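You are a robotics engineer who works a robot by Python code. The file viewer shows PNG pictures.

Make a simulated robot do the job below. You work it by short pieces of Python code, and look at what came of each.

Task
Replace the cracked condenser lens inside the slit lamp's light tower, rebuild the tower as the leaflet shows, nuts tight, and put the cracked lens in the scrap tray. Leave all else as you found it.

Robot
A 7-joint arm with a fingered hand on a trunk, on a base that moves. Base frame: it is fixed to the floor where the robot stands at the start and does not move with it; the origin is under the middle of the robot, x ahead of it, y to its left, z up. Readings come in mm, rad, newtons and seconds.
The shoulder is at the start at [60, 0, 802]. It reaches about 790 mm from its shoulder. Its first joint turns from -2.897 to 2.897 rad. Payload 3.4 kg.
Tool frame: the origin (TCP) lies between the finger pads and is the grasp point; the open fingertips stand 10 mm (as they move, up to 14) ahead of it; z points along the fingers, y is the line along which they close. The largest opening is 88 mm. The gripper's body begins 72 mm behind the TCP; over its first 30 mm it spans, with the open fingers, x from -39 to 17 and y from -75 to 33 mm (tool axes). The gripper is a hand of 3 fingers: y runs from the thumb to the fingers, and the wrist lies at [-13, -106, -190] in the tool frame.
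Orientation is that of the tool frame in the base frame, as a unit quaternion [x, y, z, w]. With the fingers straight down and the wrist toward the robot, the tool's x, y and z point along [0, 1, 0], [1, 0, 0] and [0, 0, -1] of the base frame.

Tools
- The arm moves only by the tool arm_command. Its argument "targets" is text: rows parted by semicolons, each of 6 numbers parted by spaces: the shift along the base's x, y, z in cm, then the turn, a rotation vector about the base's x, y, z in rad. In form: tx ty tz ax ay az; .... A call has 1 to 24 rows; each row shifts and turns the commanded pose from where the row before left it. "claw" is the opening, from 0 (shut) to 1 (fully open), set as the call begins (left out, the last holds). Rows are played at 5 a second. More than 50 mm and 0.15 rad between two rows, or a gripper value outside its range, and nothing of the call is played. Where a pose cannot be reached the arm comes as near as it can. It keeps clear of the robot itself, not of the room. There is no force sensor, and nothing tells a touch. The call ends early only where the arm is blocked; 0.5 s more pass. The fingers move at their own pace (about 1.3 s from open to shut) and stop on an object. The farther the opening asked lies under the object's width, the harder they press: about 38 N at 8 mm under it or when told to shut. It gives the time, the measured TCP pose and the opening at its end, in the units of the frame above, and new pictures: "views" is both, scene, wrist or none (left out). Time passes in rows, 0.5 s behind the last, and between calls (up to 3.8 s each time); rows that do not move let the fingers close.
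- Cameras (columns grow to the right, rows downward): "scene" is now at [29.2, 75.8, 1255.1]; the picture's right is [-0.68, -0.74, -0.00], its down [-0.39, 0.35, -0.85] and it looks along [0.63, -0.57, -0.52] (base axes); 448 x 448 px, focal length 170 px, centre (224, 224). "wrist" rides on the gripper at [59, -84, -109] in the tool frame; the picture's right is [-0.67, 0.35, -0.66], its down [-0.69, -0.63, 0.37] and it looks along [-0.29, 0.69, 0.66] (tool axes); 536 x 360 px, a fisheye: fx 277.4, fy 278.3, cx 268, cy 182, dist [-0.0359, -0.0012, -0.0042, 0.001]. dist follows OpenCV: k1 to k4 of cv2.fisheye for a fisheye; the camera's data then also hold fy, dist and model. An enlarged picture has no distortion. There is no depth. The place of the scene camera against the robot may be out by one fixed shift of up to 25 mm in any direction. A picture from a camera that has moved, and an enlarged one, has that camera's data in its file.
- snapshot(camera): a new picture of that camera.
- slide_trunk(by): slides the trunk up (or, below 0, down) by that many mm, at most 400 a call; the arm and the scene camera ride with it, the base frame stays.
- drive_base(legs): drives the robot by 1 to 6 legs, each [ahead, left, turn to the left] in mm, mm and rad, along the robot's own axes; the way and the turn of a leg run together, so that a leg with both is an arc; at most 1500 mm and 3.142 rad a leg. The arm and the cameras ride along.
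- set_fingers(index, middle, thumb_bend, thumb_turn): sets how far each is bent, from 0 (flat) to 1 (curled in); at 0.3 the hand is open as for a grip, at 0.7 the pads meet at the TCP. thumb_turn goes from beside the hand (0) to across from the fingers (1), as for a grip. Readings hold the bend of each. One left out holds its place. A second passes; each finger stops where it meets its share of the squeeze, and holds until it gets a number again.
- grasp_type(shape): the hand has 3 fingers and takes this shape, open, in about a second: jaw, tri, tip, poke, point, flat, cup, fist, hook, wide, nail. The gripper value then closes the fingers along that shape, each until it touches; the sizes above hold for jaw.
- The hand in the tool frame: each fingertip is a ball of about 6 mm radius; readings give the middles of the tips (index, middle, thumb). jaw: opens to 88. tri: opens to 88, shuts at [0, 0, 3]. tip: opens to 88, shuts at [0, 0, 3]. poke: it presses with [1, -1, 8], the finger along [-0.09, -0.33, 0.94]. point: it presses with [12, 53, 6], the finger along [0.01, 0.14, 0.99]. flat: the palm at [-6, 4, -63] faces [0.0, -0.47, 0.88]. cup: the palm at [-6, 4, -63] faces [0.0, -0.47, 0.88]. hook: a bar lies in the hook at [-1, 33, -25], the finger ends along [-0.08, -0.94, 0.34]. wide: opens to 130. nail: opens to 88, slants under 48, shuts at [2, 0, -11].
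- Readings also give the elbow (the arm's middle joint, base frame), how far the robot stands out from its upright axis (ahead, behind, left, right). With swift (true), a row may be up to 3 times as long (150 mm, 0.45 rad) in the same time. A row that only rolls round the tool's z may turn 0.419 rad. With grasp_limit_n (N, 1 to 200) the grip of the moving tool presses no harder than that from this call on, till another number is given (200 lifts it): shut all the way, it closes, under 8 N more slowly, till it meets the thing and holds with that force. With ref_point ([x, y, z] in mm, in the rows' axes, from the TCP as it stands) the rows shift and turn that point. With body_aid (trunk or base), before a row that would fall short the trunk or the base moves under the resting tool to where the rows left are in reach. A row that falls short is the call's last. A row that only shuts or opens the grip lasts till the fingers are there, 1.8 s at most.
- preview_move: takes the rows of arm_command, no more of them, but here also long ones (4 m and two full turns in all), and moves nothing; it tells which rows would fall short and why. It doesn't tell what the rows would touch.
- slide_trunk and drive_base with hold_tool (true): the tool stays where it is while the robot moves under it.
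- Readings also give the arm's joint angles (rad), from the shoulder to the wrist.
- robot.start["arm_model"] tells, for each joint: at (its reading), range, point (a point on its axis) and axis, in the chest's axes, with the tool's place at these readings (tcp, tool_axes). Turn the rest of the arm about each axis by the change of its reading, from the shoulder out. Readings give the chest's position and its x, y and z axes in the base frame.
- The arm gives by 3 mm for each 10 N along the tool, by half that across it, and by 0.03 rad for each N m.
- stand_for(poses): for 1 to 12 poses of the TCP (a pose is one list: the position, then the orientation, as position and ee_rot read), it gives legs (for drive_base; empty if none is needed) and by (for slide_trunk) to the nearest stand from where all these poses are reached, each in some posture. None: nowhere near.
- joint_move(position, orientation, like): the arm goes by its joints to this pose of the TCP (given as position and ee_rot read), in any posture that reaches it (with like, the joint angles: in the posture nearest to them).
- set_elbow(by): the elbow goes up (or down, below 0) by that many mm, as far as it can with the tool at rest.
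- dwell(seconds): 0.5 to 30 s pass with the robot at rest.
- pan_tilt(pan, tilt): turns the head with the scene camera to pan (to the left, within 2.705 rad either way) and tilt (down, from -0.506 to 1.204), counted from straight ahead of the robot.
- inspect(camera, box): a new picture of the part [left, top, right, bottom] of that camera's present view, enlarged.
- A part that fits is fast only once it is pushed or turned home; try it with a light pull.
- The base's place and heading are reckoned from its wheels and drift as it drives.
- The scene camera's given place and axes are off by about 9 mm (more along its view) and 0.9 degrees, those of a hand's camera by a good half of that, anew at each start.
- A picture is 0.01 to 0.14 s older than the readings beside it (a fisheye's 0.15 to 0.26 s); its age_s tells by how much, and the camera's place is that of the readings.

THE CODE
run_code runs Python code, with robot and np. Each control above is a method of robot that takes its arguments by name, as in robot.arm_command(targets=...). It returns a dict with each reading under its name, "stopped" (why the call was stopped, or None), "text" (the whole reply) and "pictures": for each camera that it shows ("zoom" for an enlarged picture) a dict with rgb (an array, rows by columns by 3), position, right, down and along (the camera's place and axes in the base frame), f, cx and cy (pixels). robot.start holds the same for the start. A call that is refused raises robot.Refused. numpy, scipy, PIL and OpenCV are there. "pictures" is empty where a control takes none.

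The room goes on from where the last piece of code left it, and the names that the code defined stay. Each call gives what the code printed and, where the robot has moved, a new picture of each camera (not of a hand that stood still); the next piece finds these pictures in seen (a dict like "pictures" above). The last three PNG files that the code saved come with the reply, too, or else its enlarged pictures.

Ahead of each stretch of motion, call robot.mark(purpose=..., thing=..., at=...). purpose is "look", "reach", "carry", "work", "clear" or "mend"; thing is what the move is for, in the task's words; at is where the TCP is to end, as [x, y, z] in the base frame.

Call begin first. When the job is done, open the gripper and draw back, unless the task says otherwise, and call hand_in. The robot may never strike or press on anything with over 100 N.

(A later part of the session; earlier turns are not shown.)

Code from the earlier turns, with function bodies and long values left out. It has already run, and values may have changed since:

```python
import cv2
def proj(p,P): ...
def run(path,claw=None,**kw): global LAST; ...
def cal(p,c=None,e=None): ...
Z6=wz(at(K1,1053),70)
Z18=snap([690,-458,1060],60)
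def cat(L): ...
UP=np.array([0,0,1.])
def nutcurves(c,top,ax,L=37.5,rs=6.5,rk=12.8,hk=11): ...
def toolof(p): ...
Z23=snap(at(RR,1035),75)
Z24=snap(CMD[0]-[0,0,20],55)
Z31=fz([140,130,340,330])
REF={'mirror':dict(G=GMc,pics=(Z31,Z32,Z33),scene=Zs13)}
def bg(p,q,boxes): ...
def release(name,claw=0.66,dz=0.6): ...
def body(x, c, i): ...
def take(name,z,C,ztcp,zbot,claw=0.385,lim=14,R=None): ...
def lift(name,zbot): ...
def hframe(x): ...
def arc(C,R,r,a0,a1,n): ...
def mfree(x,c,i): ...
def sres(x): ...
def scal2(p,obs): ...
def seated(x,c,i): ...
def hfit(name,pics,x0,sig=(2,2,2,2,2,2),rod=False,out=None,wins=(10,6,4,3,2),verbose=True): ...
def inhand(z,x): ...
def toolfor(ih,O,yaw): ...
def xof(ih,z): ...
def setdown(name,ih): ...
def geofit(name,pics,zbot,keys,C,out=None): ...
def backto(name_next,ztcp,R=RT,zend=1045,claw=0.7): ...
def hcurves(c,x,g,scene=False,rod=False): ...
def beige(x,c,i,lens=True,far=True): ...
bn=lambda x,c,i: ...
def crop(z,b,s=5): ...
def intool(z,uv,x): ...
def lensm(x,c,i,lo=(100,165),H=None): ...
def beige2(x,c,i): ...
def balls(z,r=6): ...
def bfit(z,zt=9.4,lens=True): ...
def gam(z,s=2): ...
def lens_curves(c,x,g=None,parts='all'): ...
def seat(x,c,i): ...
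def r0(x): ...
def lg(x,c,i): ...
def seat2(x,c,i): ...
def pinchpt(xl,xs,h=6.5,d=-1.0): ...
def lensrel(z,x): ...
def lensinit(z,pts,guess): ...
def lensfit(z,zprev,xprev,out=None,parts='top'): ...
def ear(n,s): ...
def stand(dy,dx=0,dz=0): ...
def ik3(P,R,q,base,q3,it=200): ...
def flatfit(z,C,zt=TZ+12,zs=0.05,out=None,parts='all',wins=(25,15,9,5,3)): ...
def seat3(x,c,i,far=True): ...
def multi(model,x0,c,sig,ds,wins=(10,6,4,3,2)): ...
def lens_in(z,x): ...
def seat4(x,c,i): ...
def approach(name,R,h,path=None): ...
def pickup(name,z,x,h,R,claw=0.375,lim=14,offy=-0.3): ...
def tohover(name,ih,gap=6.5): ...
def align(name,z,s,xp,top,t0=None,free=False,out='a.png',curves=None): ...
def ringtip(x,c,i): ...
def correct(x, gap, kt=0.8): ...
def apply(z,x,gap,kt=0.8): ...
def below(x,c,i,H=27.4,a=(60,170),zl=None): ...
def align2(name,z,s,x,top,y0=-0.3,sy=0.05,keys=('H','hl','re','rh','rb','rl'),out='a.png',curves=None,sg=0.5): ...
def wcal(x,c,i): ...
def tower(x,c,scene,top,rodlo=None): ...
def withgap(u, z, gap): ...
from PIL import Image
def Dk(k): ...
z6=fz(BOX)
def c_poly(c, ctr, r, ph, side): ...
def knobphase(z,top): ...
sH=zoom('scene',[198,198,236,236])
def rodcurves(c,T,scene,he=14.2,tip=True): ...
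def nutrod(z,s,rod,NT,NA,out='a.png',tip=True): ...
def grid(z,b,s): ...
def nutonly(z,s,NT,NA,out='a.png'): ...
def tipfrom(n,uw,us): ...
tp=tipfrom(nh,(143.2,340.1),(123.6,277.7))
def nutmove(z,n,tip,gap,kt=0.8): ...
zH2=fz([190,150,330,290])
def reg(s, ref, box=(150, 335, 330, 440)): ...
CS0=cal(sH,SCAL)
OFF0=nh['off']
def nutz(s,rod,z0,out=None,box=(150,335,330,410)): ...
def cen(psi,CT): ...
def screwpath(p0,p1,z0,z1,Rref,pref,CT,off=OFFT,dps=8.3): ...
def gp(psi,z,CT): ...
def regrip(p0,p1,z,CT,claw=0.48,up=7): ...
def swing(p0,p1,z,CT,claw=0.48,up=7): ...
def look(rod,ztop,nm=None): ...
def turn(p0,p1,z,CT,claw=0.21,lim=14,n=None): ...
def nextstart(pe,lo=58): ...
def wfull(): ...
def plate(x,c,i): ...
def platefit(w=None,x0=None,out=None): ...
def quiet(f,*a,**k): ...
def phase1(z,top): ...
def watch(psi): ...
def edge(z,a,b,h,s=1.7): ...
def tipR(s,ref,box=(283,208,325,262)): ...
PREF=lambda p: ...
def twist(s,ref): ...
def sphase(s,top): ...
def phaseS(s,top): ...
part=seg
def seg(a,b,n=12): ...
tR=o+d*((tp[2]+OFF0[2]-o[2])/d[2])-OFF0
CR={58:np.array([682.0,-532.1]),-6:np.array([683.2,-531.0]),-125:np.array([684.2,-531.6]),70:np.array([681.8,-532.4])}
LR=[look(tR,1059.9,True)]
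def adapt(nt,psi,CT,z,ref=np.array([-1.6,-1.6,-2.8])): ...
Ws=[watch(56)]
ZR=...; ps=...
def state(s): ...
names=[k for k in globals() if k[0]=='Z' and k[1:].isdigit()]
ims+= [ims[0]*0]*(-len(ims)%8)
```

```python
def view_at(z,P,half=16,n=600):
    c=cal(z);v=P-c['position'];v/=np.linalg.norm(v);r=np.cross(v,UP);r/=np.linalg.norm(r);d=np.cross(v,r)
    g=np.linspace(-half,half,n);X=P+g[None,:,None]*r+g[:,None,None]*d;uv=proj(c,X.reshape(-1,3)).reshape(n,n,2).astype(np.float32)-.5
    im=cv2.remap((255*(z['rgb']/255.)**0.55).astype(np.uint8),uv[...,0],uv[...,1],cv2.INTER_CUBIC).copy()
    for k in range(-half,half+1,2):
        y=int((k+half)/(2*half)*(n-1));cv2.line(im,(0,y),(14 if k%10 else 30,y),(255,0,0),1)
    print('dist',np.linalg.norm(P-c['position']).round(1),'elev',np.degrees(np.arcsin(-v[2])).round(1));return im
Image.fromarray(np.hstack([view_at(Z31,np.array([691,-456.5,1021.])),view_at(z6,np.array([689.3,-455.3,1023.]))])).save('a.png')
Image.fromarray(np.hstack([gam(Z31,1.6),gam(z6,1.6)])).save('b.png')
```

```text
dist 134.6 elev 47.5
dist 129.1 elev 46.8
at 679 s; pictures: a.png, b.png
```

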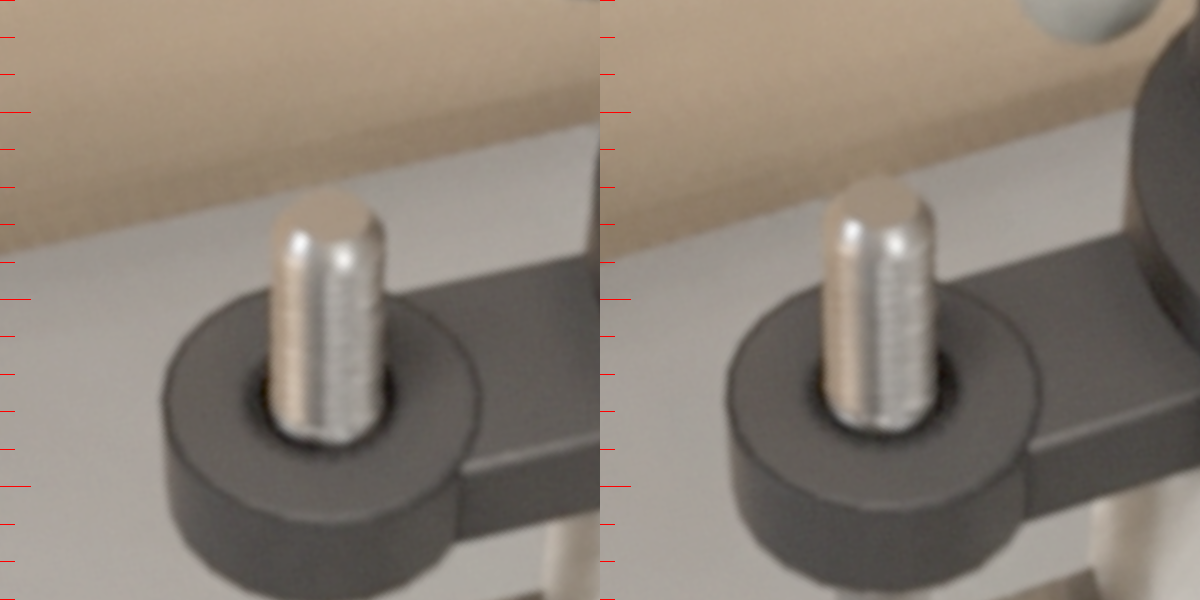

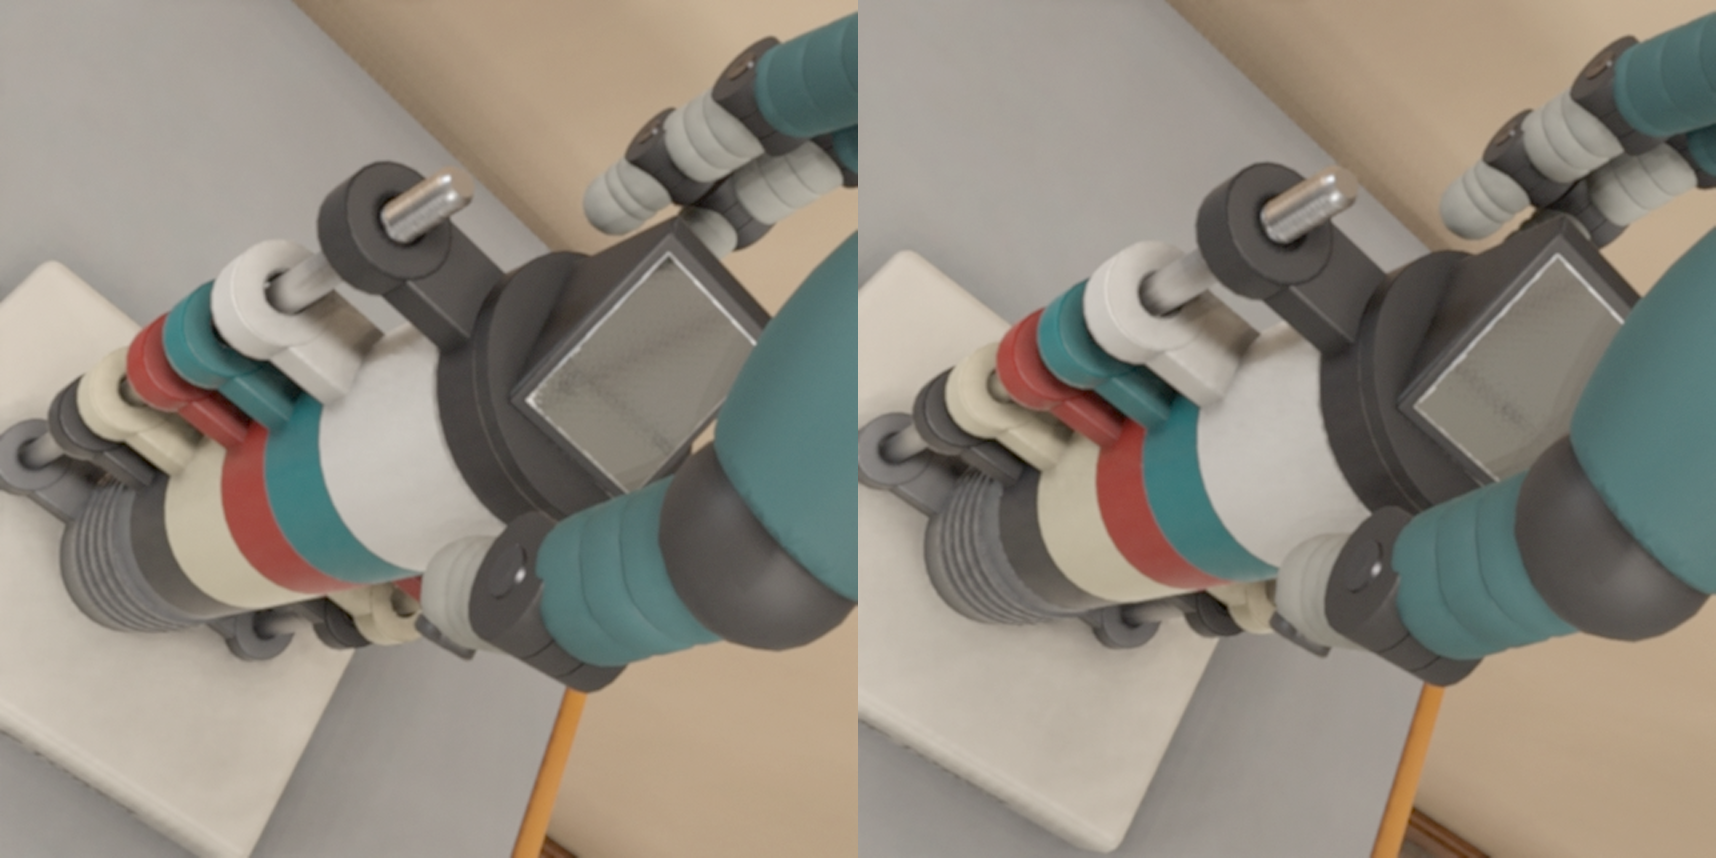

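```python
Image.fromarray(np.hstack([view_at(Z18,np.array([690.6,-457.3,1022.])),view_at(zH2,np.array([687,-456.8,1024.])),view_at(Z24,np.array([684,-533.6,1022.]))])).save('a.png')
for z in (Z18,zH2,Z24,Z23,Z6): print(toolof(z)[0].round(1),np.degrees(np.arctan2(toolof(z)[1][1,1],toolof(z)[1][0,1])).round(1))
```

```text
dist 198.3 elev 57.8
dist 184.3 elev 53.9
dist 198.3 elev 57.4
[ 692.4 -456.3 1085.5] 69.6
[ 687.2 -455.5 1070.5] 70.0
[ 684.4 -533.3 1084.4] 59.1
[ 685.  -534.3 1076.3] -120.2
[ 674.5 -465.  1053.8] -120.1
at 679 s; pictures: a.png
```

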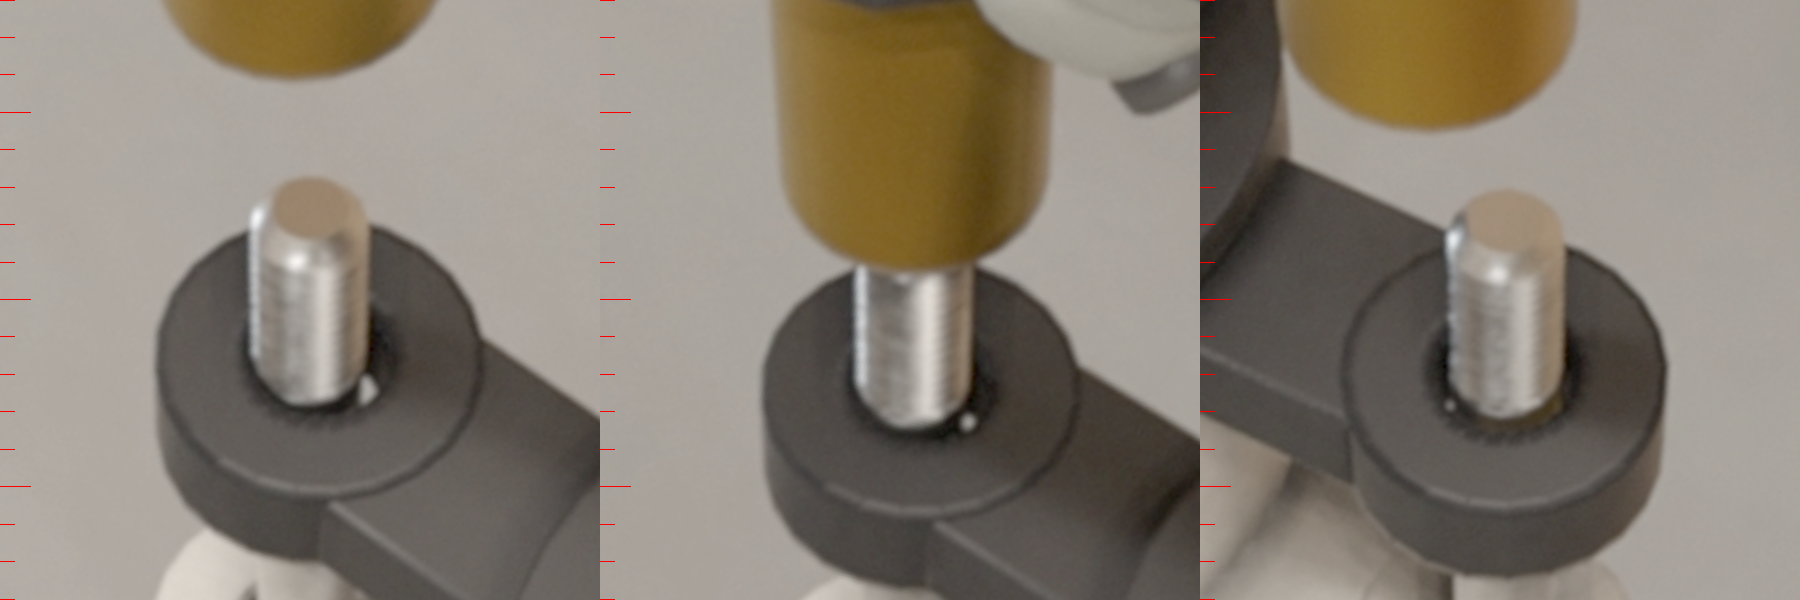

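```python
def careful(p0,stops,z,CT,claw=0.21,lim=14,thr=-8.5):
    run([gp(p0,z,CT)]*4,claw,grasp_limit_n=lim); W=[watch(p0)]; ps=p0
    for pe in stops:
        z=part(ps,pe,z,CT); ps=pe; W.append(watch(pe))
        if W[-1][2][2]<(thr if pe>-110 else thr-4): print('PLATE TURNED');break
    Image.fromarray(np.vstack([np.hstack([crop(w[0],(130,180,400,420),2) for w in (W+W[-1:]*6)[k:k+3]]) for k in(0,3)])).save('c.png')
    return z,ps,W
ZR=adapt(LR[-1][2],56,CR,ZR)-0.3
ZR,ps,Ws=careful(55,(19,-17,-53,-89,-125),ZR,CR)
if ps==-125:
    swing(ps,55,ZR,CR); LR.append(look(tR,1057.3,True)); state(LR[-1][1])
```

```text
t 680.0 pos [ 680.9 -531.2 1053.6] psi 55.0 err [ 0.5 -0.6  2.4] [-0.36 -0.01 -0.02] w 23.1 q [ 0.63  0.71  0.02  1.07  0.64  1.42 -1.74] elb [384.6, -433.4, 1275.3] chest z 1100.7  
psi 55 knob in tool [-1.2 -1.5 -3.9] lag -3.0 (amp 0.14) plate [ 688.9 -493.    -4.2] tips [[5.5, 16.1, 2.5], [-8.3, 16.7, 3.4], [0.2, -16.4, 2.0]]
t 681.7 pos [ 682.9 -529.8 1052.9] psi 19.0 err [ 0.8 -0.3  1.8] [ 0.04  0.25 -0.04] w 22.4 q [ 0.54  0.44 -0.06  1.5   0.7   0.93 -1.32] elb [345.0, -393.1, 1324.0] chest z 1100.7  
psi 19 knob in tool [-2.1 -2.  -3.7] lag 0.1 (amp 0.15) plate [ 690.5 -493.7   -5.8] tips [[6.9, 14.8, 1.2], [-9.0, 17.0, 4.6], [-1.4, -16.5, 2.1]]
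t 683.7 pos [ 684.9 -530.6 1054.8] psi -17.1 err [ 1.  -1.2  3.8] [ 0.14 -0.18 -0.09] w 20.8 q [ 0.25  0.28 -0.26  1.73  0.41  0.54 -0.51] elb [328.9, -350.7, 1341.5] chest z 1100.7  
psi -17 knob in tool [-1.8 -1.5 -3.4] lag -1.7 (amp 0.16) plate [ 688.1 -495.6   -4.5] tips [[4.8, 15.6, 2.8], [-9.0, 17.0, 4.6], [1.0, -16.8, 2.1]]
t 685.5 pos [ 687.5 -530.1 1053.5] psi -53.4 err [2.4 0.4 2.6] [-0.14  0.07 -0.42] w 21.5 q [-0.35  0.4  -0.8   1.69 -0.08  0.6   0.61] elb [355.3, -301.3, 1332.3] chest z 1100.8  
psi -53 knob in tool [-1.9 -1.4 -3.8] lag -3.8 (amp 0.08) plate [ 687.5 -495.1   -4.7] tips [[6.1, 14.3, 3.0], [-9.0, 17.0, 4.6], [-0.4, -15.6, 2.3]]
t 687.5 pos [ 687.8 -532.1 1054.3] psi -89.2 err [ 2.1 -0.3  3.5] [-0.46  0.23 -0.2 ] w 21.5 q [-0.45  0.69 -0.97  1.43 -0.06  1.02  1.22] elb [408.7, -268.4, 1290.8] chest z 1101.1  
psi -89 knob in tool [-1.6 -1.3 -3.3] lag -3.5 (amp 0.08) plate [ 686.6 -495.9   -4.1] tips [[6.1, 14.3, 3.0], [-8.0, 17.9, 3.3], [-0.4, -15.6, 2.3]]
t 689.6 pos [ 687.5 -534.2 1053.2] psi -125.2 err [ 1.9 -1.1  2.5] [-0.29  0.21 -0.17] w 21.5 q [-0.23  0.98 -0.98  0.93  0.11  1.58  1.66] elb [460.1, -299.9, 1228.8] chest z 1101.4  
psi -125 knob in tool [-1.  -1.3 -3.7] lag -7.6 (amp 0.26) plate [ 685.  -492.7   -4.3] tips [[6.1, 14.3, 3.0], [-8.3, 17.6, 3.4], [0.8, -16.4, 2.0]]
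t 694.1 pos [ 681.6 -531.1 1054.5] psi 54.6 err [ 1.2 -0.5  3.8] [-0.14 -0.07 -0.38] w 42.2 q [ 0.62  0.71 -0.    1.07  0.65  1.43 -1.74] elb [383.2, -432.9, 1276.1] chest z 1101.8  
score 17.8 top [-0.83 -2.01 -1.9 ] axis [-0.008  0.011 -1.   ] bottom [-0.51 -2.43 36.6 ]
score 24.8 [ 681.16 -531.85 1057.04    2.14   -1.36]
tower shift px [ 0.71 -1.78] 0.998 top z 1057.04 bottom above tip -13.49
vertex azimuth 10.0 amp 0.17
vertex azimuth 27.4 amp 0.18
flats 18.4
left lower ears [ 0.58 -1.9 ] right lower ears [ 1.   -1.36] mirror [-2.85 -0.54] right ear [-1.49 -1.77] left ear [-1.54  0.65]
at 694 s; pictures: scene, wrist, c.png, b.png, a.png
```

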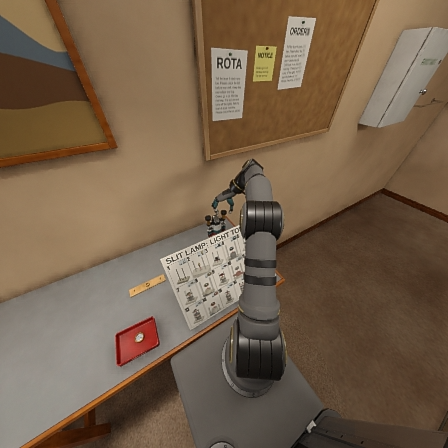

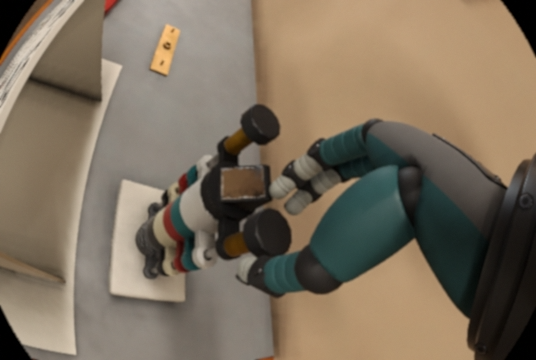

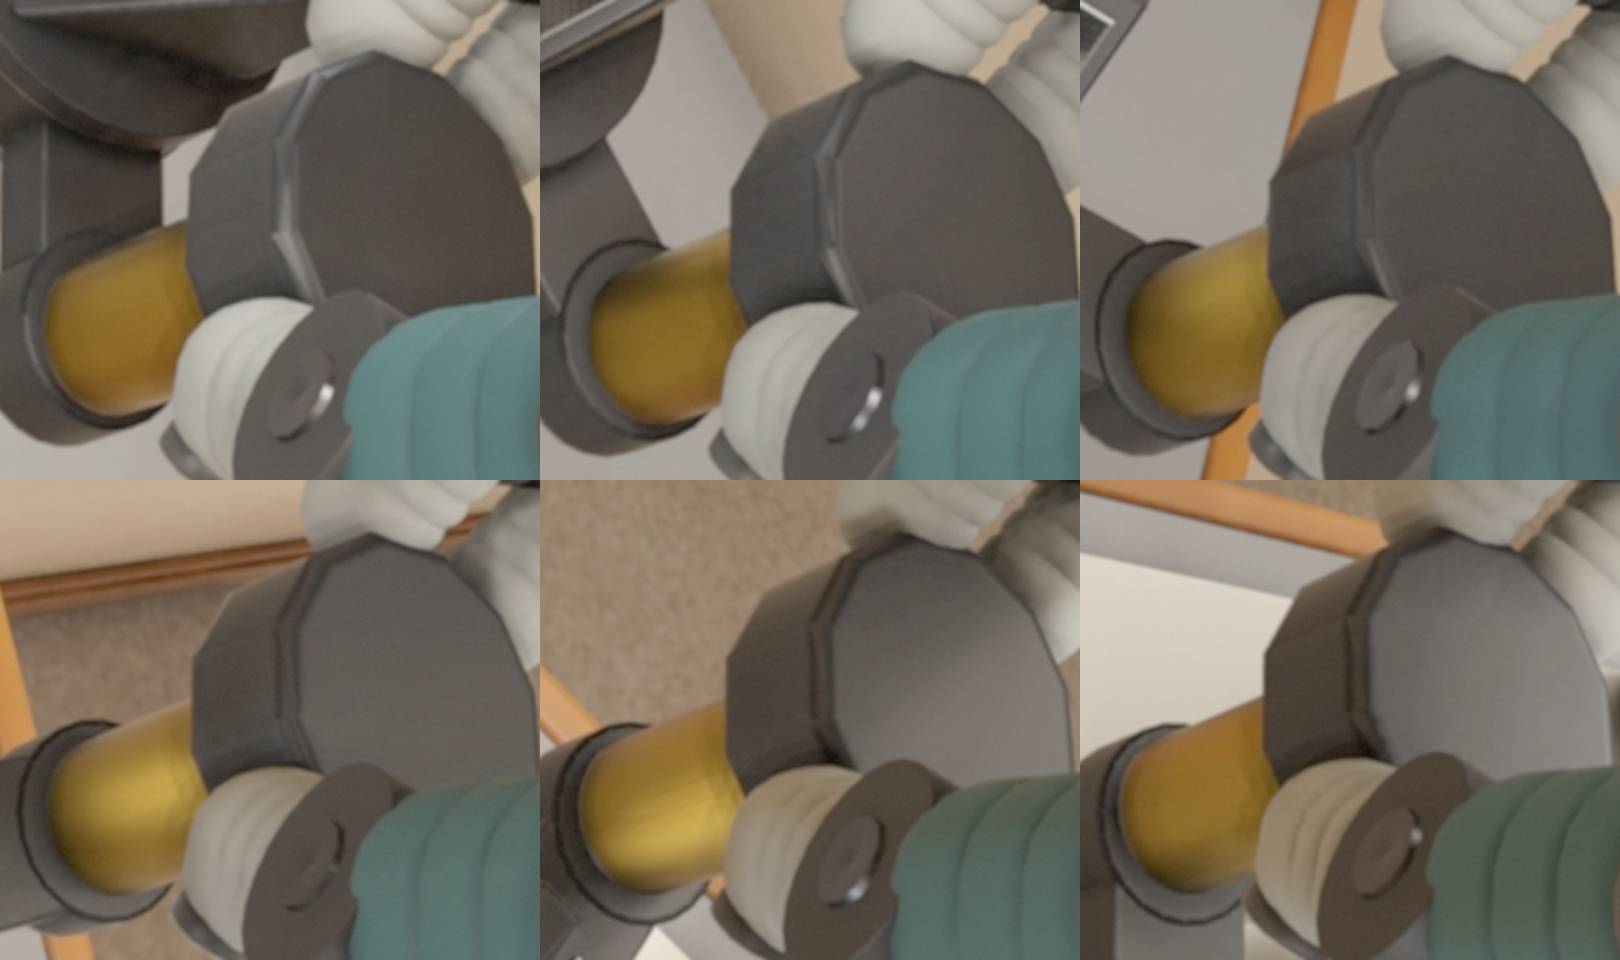

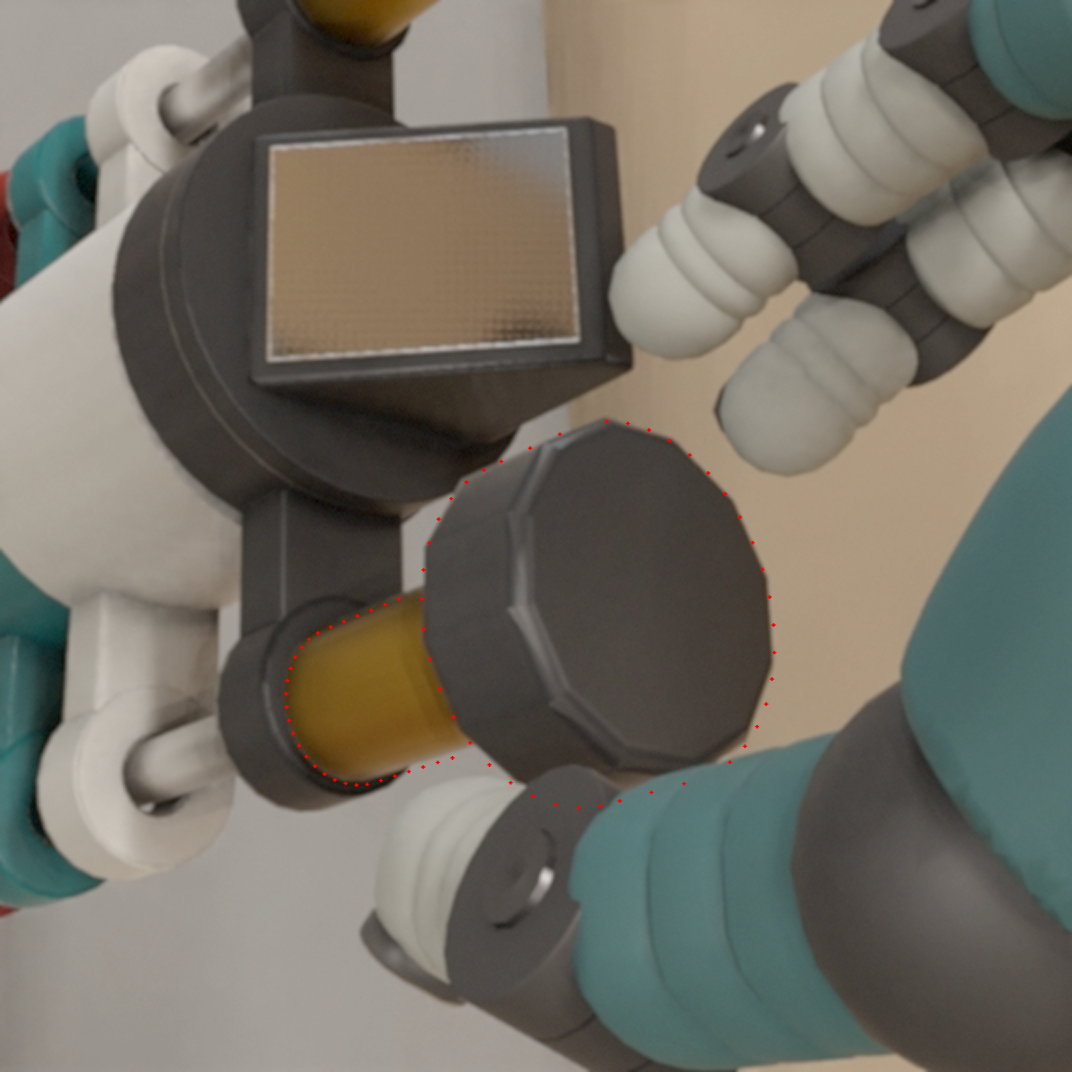

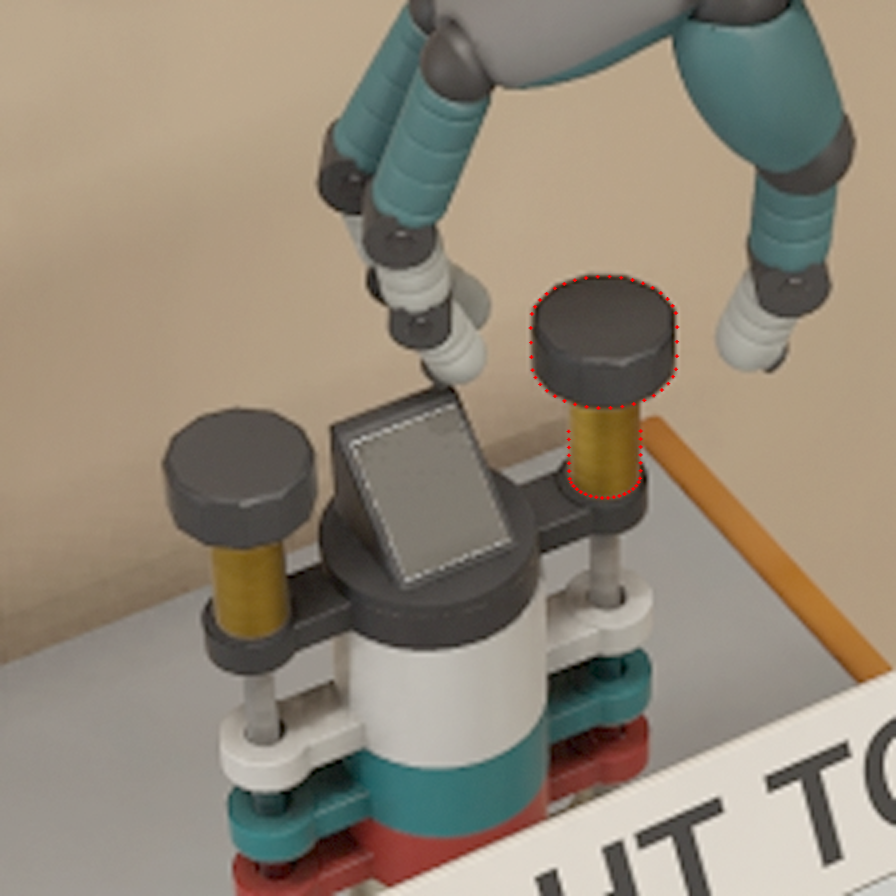

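```python
ZR=adapt(LR[-1][2],55,CR,ZR)-0.3
ZR,ps,Ws=careful(55,(19,-17,-53,-89,-125),ZR,CR)
if ps==-125:
    swing(ps,55,ZR,CR); LR.append(look(tR,1056.6,True)); state(LR[-1][1])
```

```text
t 696.0 pos [ 681.7 -531.7 1053. ] psi 54.6 err [ 1.8 -1.2  3.1] [-0.03 -0.11 -0.38] w 22.3 q [ 0.62  0.71 -0.    1.08  0.66  1.42 -1.74] elb [383.2, -432.9, 1276.1] chest z 1101.8  
psi 55 knob in tool [-1.3 -2.  -4. ] lag -2.0 (amp 0.15) plate [ 689.  -492.1   -4.4] tips [[5.1, 15.0, 2.9], [-8.4, 17.1, 2.0], [-0.2, -18.2, 1.0]]
t 697.7 pos [ 683.1 -530.5 1053.2] psi 18.8 err [ 1.3 -1.   3.4] [-0.07 -0.09 -0.2 ] w 21.6 q [ 0.52  0.44 -0.09  1.51  0.72  0.93 -1.33] elb [347.2, -391.8, 1325.7] chest z 1101.9  
psi 19 knob in tool [-1.8 -1.8 -3.9] lag -0.7 (amp 0.14) plate [ 690.6 -493.1   -5.2] tips [[5.1, 15.0, 2.9], [-8.4, 17.1, 2.0], [0.3, -17.1, 2.2]]
t 699.7 pos [ 684.4 -528.5 1052.5] psi -17.6 err [0.8 0.9 2.8] [ 0.23 -0.12 -0.57] w 21.5 q [ 0.22  0.29 -0.29  1.73  0.43  0.54 -0.52] elb [326.9, -352.0, 1342.8] chest z 1101.9  
psi -17 knob in tool [-1.6 -1.7 -3.9] lag -2.8 (amp 0.16) plate [ 688.9 -495.6   -4.6] tips [[5.1, 15.0, 2.9], [-9.4, 17.2, 4.2], [1.1, -15.7, 0.7]]
t 701.5 pos [ 687.3 -529.9 1052.4] psi -53.5 err [2.5 0.5 2.8] [-0.18  0.18 -0.53] w 22.1 q [-0.36  0.41 -0.81  1.69 -0.07  0.6   0.61] elb [353.9, -299.5, 1331.8] chest z 1102.1  
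psi -53 knob in tool [-1.8 -1.8 -3.9] lag -3.5 (amp 0.11) plate [ 686.7 -495.4   -4.9] tips [[5.1, 15.0, 2.9], [-9.4, 17.2, 4.2], [1.1, -15.7, 0.7]]
t 703.5 pos [ 687.6 -532.6 1052.1] psi -89.5 err [ 2.2 -0.8  2.6] [-0.23  0.23 -0.54] w 20.8 q [-0.45  0.7  -0.98  1.42 -0.04  1.02  1.21] elb [408.3, -263.9, 1288.1] chest z 1101.5  
psi -89 knob in tool [-2.  -1.5 -3.6] lag 4.2 (amp 0.08) plate [ 685.5 -494.8   -4.2] tips [[5.6, 14.7, 2.8], [-9.4, 17.2, 4.2], [-0.9, -16.3, 2.1]]
t 705.1 pos [ 686.6 -534.9 1052.8] psi -125.2 err [ 1.3 -1.8  3.4] [-0.36 -0.01 -0.17] w 21.4 q [-0.23  0.98 -0.99  0.94  0.12  1.58  1.65] elb [459.4, -296.0, 1229.6] chest z 1101.5  
psi -125 knob in tool [-1.6 -1.5 -4.1] lag -3.7 (amp 0.23) plate [ 686.5 -494.2   -6.6] tips [[5.6, 14.7, 2.8], [-9.2, 17.0, 3.8], [-0.3, -16.6, 2.0]]
t 709.7 pos [ 679.9 -530.9 1055.8] psi 54.6 err [ 0.  -0.4  6.4] [-0.36 -0.01 -0.38] w 42.4 q [ 0.61  0.7  -0.01  1.09  0.66  1.42 -1.74] elb [386.5, -432.9, 1280.4] chest z 1101.6  
score 17.2 top [-2.1  -1.72 -2.56] axis [-0.01   0.007 -1.   ] bottom [-1.71 -1.97 35.93]
score 24.9 [ 681.15 -531.91 1056.49    2.03   -1.01]
tower shift px [ 0.59 -1.23] 0.998 top z 1056.49 bottom above tip -14.03
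vertex azimuth 10.6 amp 0.17
vertex azimuth 22.8 amp 0.16
flats 1.6
left lower ears [ 0.46 -1.52] right lower ears [ 1.12 -0.51] mirror [-2.16  0.33] right ear [-1.04  0.17] left ear [-1.43  0.66]
at 710 s; pictures: scene, wrist, c.png, b.png, a.png
```

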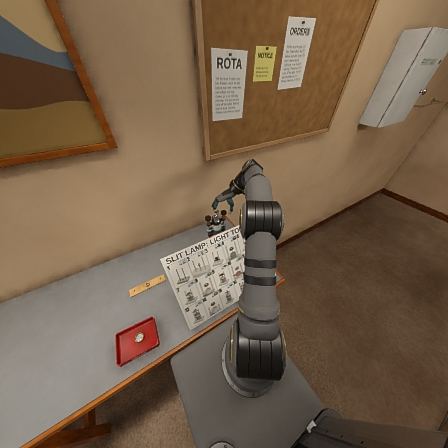

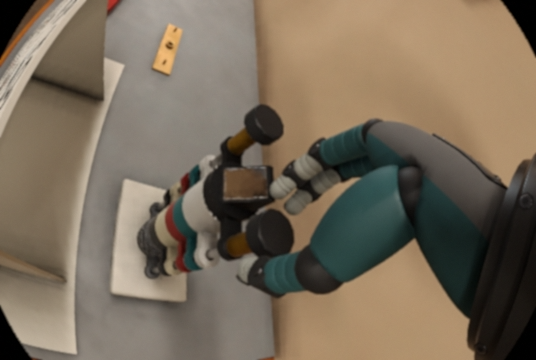

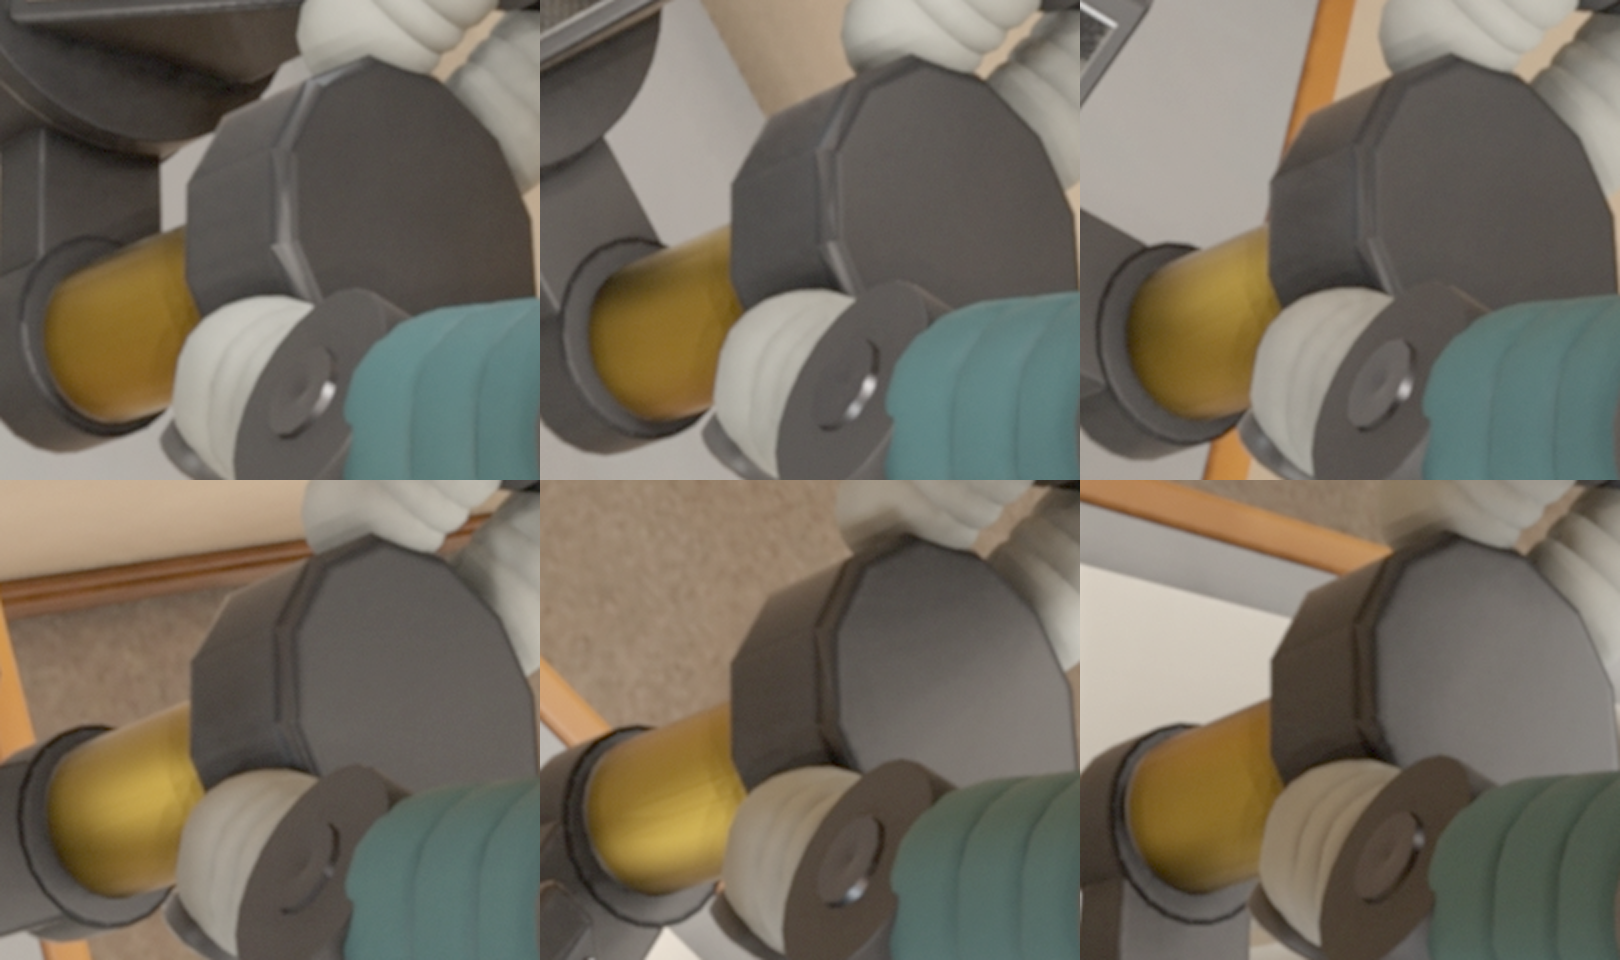

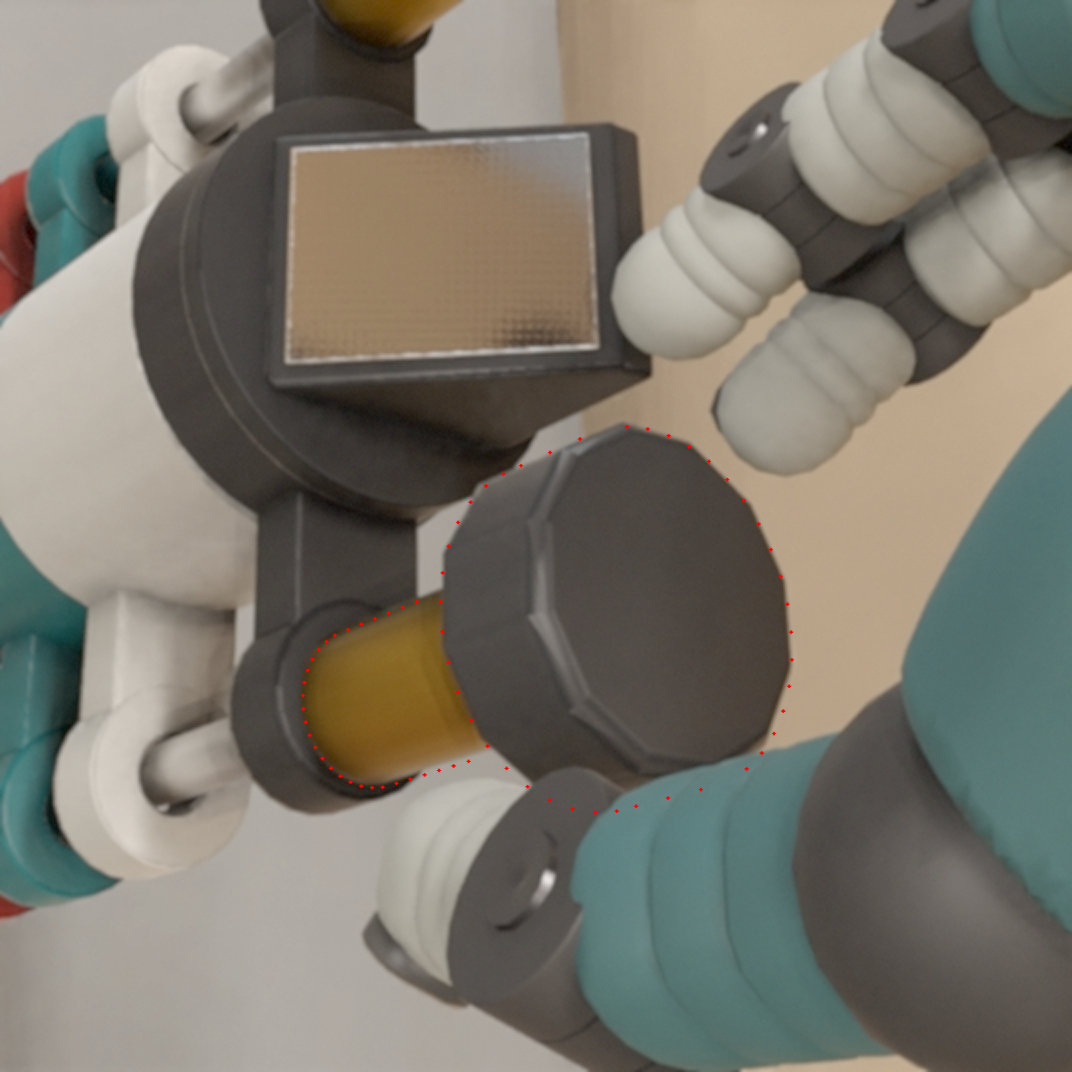

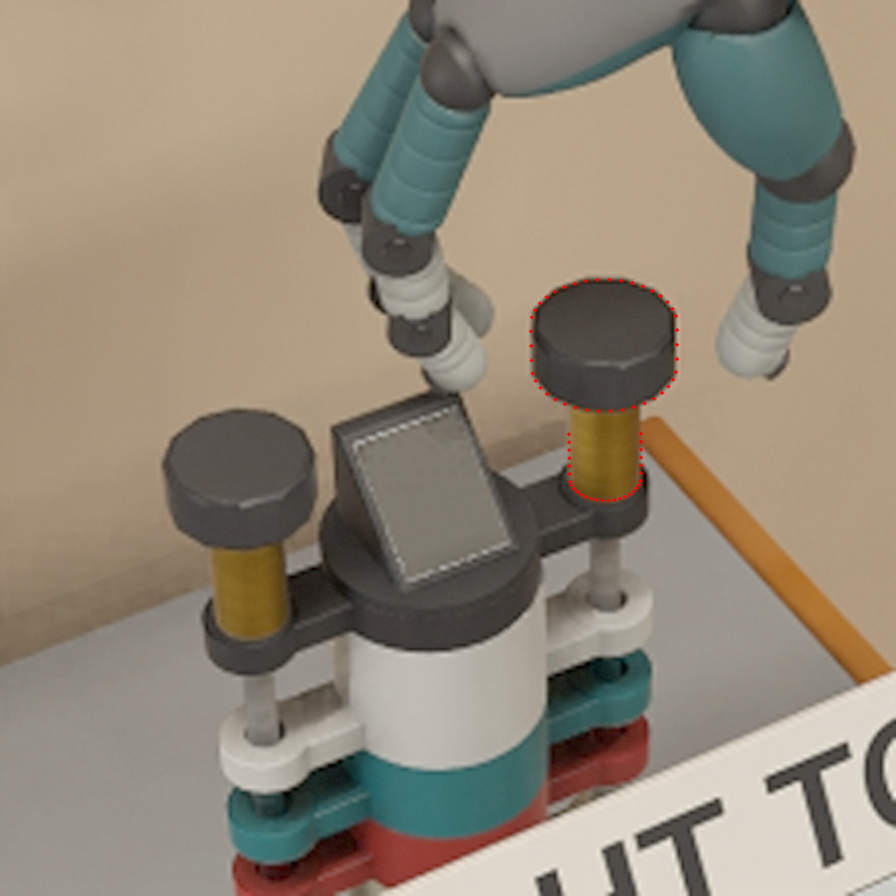

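```python
def careful(p0,stops,z,CT,claw=0.21,lim=14,thr=-8.5,grasp=True):
    if grasp: run([gp(p0,z,CT)]*4,claw,grasp_limit_n=lim)
    W=[watch(p0)]; ps=p0
    for pe in stops:
        z=part(ps,pe,z,CT); ps=pe; W.append(watch(pe))
        if W[-1][2][2]<(thr if pe>-110 else thr-4): print('PLATE TURNED');break
    ims=[crop(w[0],(130,180,400,420),1.6) for w in W];ims+=[ims[0]*0]*(-len(ims)%4)
    Image.fromarray(np.vstack([np.hstack(ims[k:k+4]) for k in range(0,len(ims),4)])).save('c.png')
    return z,ps,W
ZR=adapt(LR[-1][2],55,CR,ZR)-0.3
ZR,ps,Ws=careful(56,(20,-5,-30,-55,-80,-105,-126),ZR,CR)
```

```text
t 711.1 pos [ 680.2 -531.1 1053.6] psi 55.6 err [ 0.2 -0.3  4.7] [-0.36 -0.01 -0.44] w 21.6 q [ 0.62  0.72 -0.01  1.07  0.65  1.44 -1.75] elb [388.3, -434.3, 1273.4] chest z 1101.6  
psi 56 knob in tool [-1.6 -1.1 -3.4] lag -2.7 (amp 0.14) plate [ 689.3 -490.5   -4.3] tips [[4.1, 16.2, 2.4], [-9.7, 18.9, 2.7], [-0.4, -16.3, 2.0]]
t 712.8 pos [ 682.  -530.1 1053. ] psi 19.5 err [ 0.1 -0.4  4.2] [-0.09  0.07 -0.53] w 22.2 q [ 0.49  0.44 -0.13  1.5   0.74  0.95 -1.36] elb [346.7, -391.0, 1324.6] chest z 1101.5  
psi 20 knob in tool [-1.8 -1.5 -3.6] lag -2.1 (amp 0.14) plate [ 690.4 -493.    -6.1] tips [[4.1, 16.2, 2.4], [-8.7, 18.3, 3.6], [-0.4, -16.3, 2.0]]
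t 714.0 pos [ 683.3 -528.3 1052.6] psi -5.3 err [0.1 1.  3.8] [ 0.08  0.08 -0.27] w 22.2 q [ 0.32  0.32 -0.24  1.68  0.61  0.65 -0.88] elb [334.2, -360.0, 1338.6] chest z 1102.9  
psi -5 knob in tool [-1.7 -1.6 -3.5] lag -2.8 (amp 0.14) plate [ 690.4 -494.    -6.3] tips [[4.1, 16.2, 2.4], [-8.7, 18.3, 3.6], [-0.4, -16.3, 2.0]]
t 715.5 pos [ 686.5 -528.1 1054.4] psi -30.4 err [2.3 1.7 5.7] [-0.21  0.14 -0.41] w 22.1 q [-0.02  0.3  -0.5   1.74  0.2   0.5  -0.08] elb [337.3, -330.3, 1342.4] chest z 1103.0  
psi -30 knob in tool [-1.7 -1.6 -3.2] lag -4.7 (amp 0.18) plate [ 689.6 -495.    -4.7] tips [[4.1, 16.2, 2.4], [-8.7, 18.3, 3.6], [-0.4, -16.3, 2.0]]
t 716.7 pos [ 686.6 -531.  1054.5] psi -55.0 err [ 1.6 -0.4  5.9] [ 0.03 -0.11  0.02] w 22.3 q [-0.39  0.43 -0.86  1.69 -0.04  0.61  0.62] elb [360.3, -293.1, 1330.1] chest z 1102.5  
psi -55 knob in tool [-1.8 -1.8 -3.5] lag -5.0 (amp 0.10) plate [ 689.2 -495.3   -5.9] tips [[4.1, 16.2, 2.4], [-8.7, 18.3, 3.6], [-0.4, -16.3, 2.0]]
t 717.9 pos [ 688.4 -531.8 1054.2] psi -80.1 err [ 3.  -0.2  5.6] [-0.32 -0.26 -0.13] w 22.3 q [-0.49  0.64 -1.    1.52 -0.03  0.88  1.06] elb [397.1, -266.9, 1300.3] chest z 1102.5  
psi -80 knob in tool [-1.9 -1.5 -3.2] lag 14.3 (amp 0.00) plate [ 688.4 -494.7   -5.9] tips [[4.1, 16.2, 2.4], [-8.7, 18.3, 3.6], [-0.4, -16.3, 2.0]]
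t 719.0 pos [ 687.9 -532.3 1054.6] psi -105.2 err [2.4 0.2 6.1] [-0.1   0.13 -0.17] w 22.0 q [-0.4   0.84 -1.03  1.24  0.06  1.25  1.38] elb [432.4, -270.6, 1263.9] chest z 1102.2  
psi -105 knob in tool [-2.2 -1.1 -3.3] lag -2.3 (amp 0.19) plate [ 686.9 -494.7   -6.7] tips [[4.1, 16.2, 2.4], [-8.7, 18.3, 3.6], [-1.3, -15.8, 1.8]]
t 720.5 pos [ 688.5 -534.4 1053.1] psi -126.2 err [ 3.1 -1.2  4.7] [-0.25 -0.04 -0.22] w 22.1 q [-0.23  1.   -1.02  0.92  0.16  1.6   1.65] elb [462.4, -297.1, 1225.8] chest z 1102.2  
psi -126 knob in tool [-1.9 -1.4 -3.7] lag -4.2 (amp 0.14) plate [ 687.1 -493.4   -4.8] tips [[4.1, 16.2, 2.4], [-8.7, 18.3, 3.6], [0.4, -15.9, 1.7]]
at 720 s; pictures: scene, wrist, c.png
```

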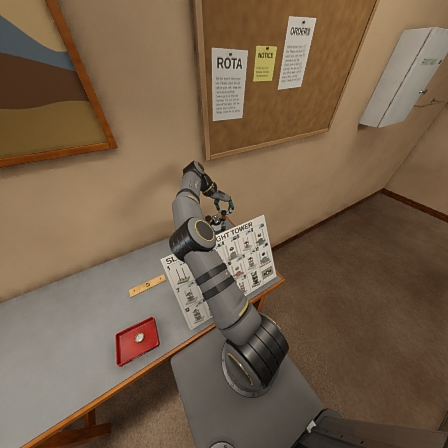

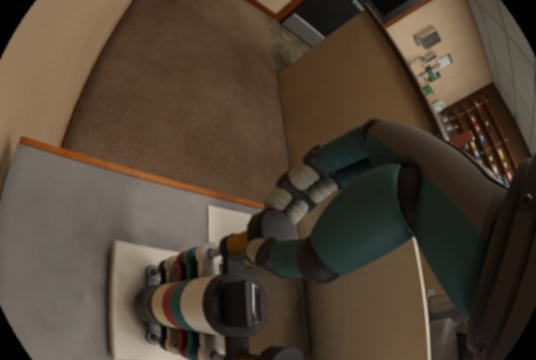

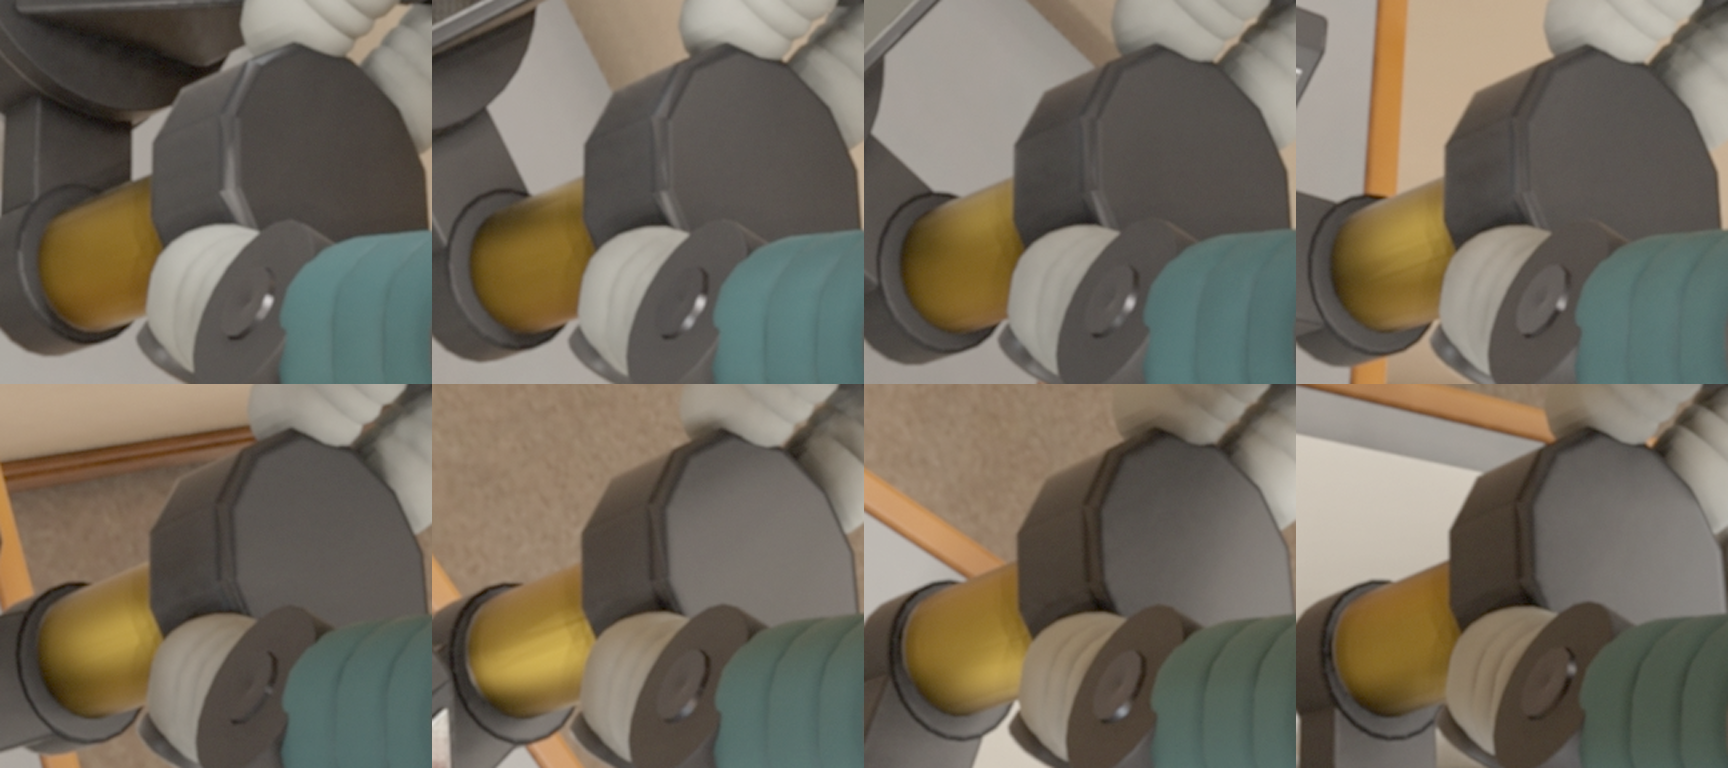

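```python
swing(-126,55,ZR,CR); LR.append(look(tR,1056.1,True)); state(LR[-1][1])
def raw(s):
    c=dict(CS0);c['rgb']=s['rgb'];out=[]
    for rod in (tp,tR):
        m=lambda x,c,i:cat(nutcurves(c,np.r_[x[:3]]+OFF0,[0,0,1],L=39.1,rs=6.9,rk=13.7,hk=11))
        x=quiet(multi,m,np.r_[rod[:2],1057],c,[.3,.3,3],[(0,0,k) for k in(-1.5,0,1.5,3)],wins=(6,4,3,2));out.append(proj(c,x+OFF0)[0])
    return np.array(out).ravel()
r0=raw(LR[0][1])
for l in LR: print((raw(l[1])-r0).round(2), 'table corner',reg(l[1],sH,(326,205,345,240))[0].round(2))
Image.fromarray(np.hstack([crop(s,(70,130,340,448),2.5) for s in (sH,LR[-1][1])])).save('c.png')
```

```text
t 724.9 pos [ 680.6 -532.  1054.6] psi 54.8 err [ 0.5 -1.3  6.2] [ 0.01 -0.36 -0.17] w 41.6 q [ 0.61  0.71 -0.03  1.09  0.67  1.43 -1.75] elb [386.3, -433.6, 1282.3] chest z 1102.5  
score 17.8 top [-0.8  -1.96 -1.56] axis [-0.013  0.011 -1.   ] bottom [-0.3  -2.39 36.93]
score 24.8 [ 681.12 -531.95 1056.13    2.15   -1.27]
tower shift px [ 0.53 -0.69] 0.996 top z 1056.13 bottom above tip -14.4
vertex azimuth 11.3 amp 0.17
vertex azimuth 26.4 amp 0.13
flats 25.7
left lower ears [ 0.32 -1.27] right lower ears [1.11 0.4 ] mirror [-1.78  0.91] right ear [-0.76  0.91] left ear [-1.35  0.75]
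[0. 0. 0. 0.] table corner [-0.49 -0.64]
[0.02 0.03 0.1  0.98] table corner [-0.61 -0.71]
[0.13 0.61 0.12 2.68] table corner [-0.37 -0.07]
[ 0.11 -0.65  0.09  2.32] table corner [-0.25 -1.08]
[ 0.1  -1.07  0.07  2.93] table corner [-0.3  -1.31]
[ 0.21 -0.74  0.25  4.36] table corner [-0.14 -1.02]
[ 0.18 -0.32  0.31  5.91] table corner [-0.14 -0.55]
[ 0.15 -0.12  0.38  7.25] table corner [-0.21 -0.58]
at 725 s; pictures: scene, wrist, b.png, a.png, c.png
```

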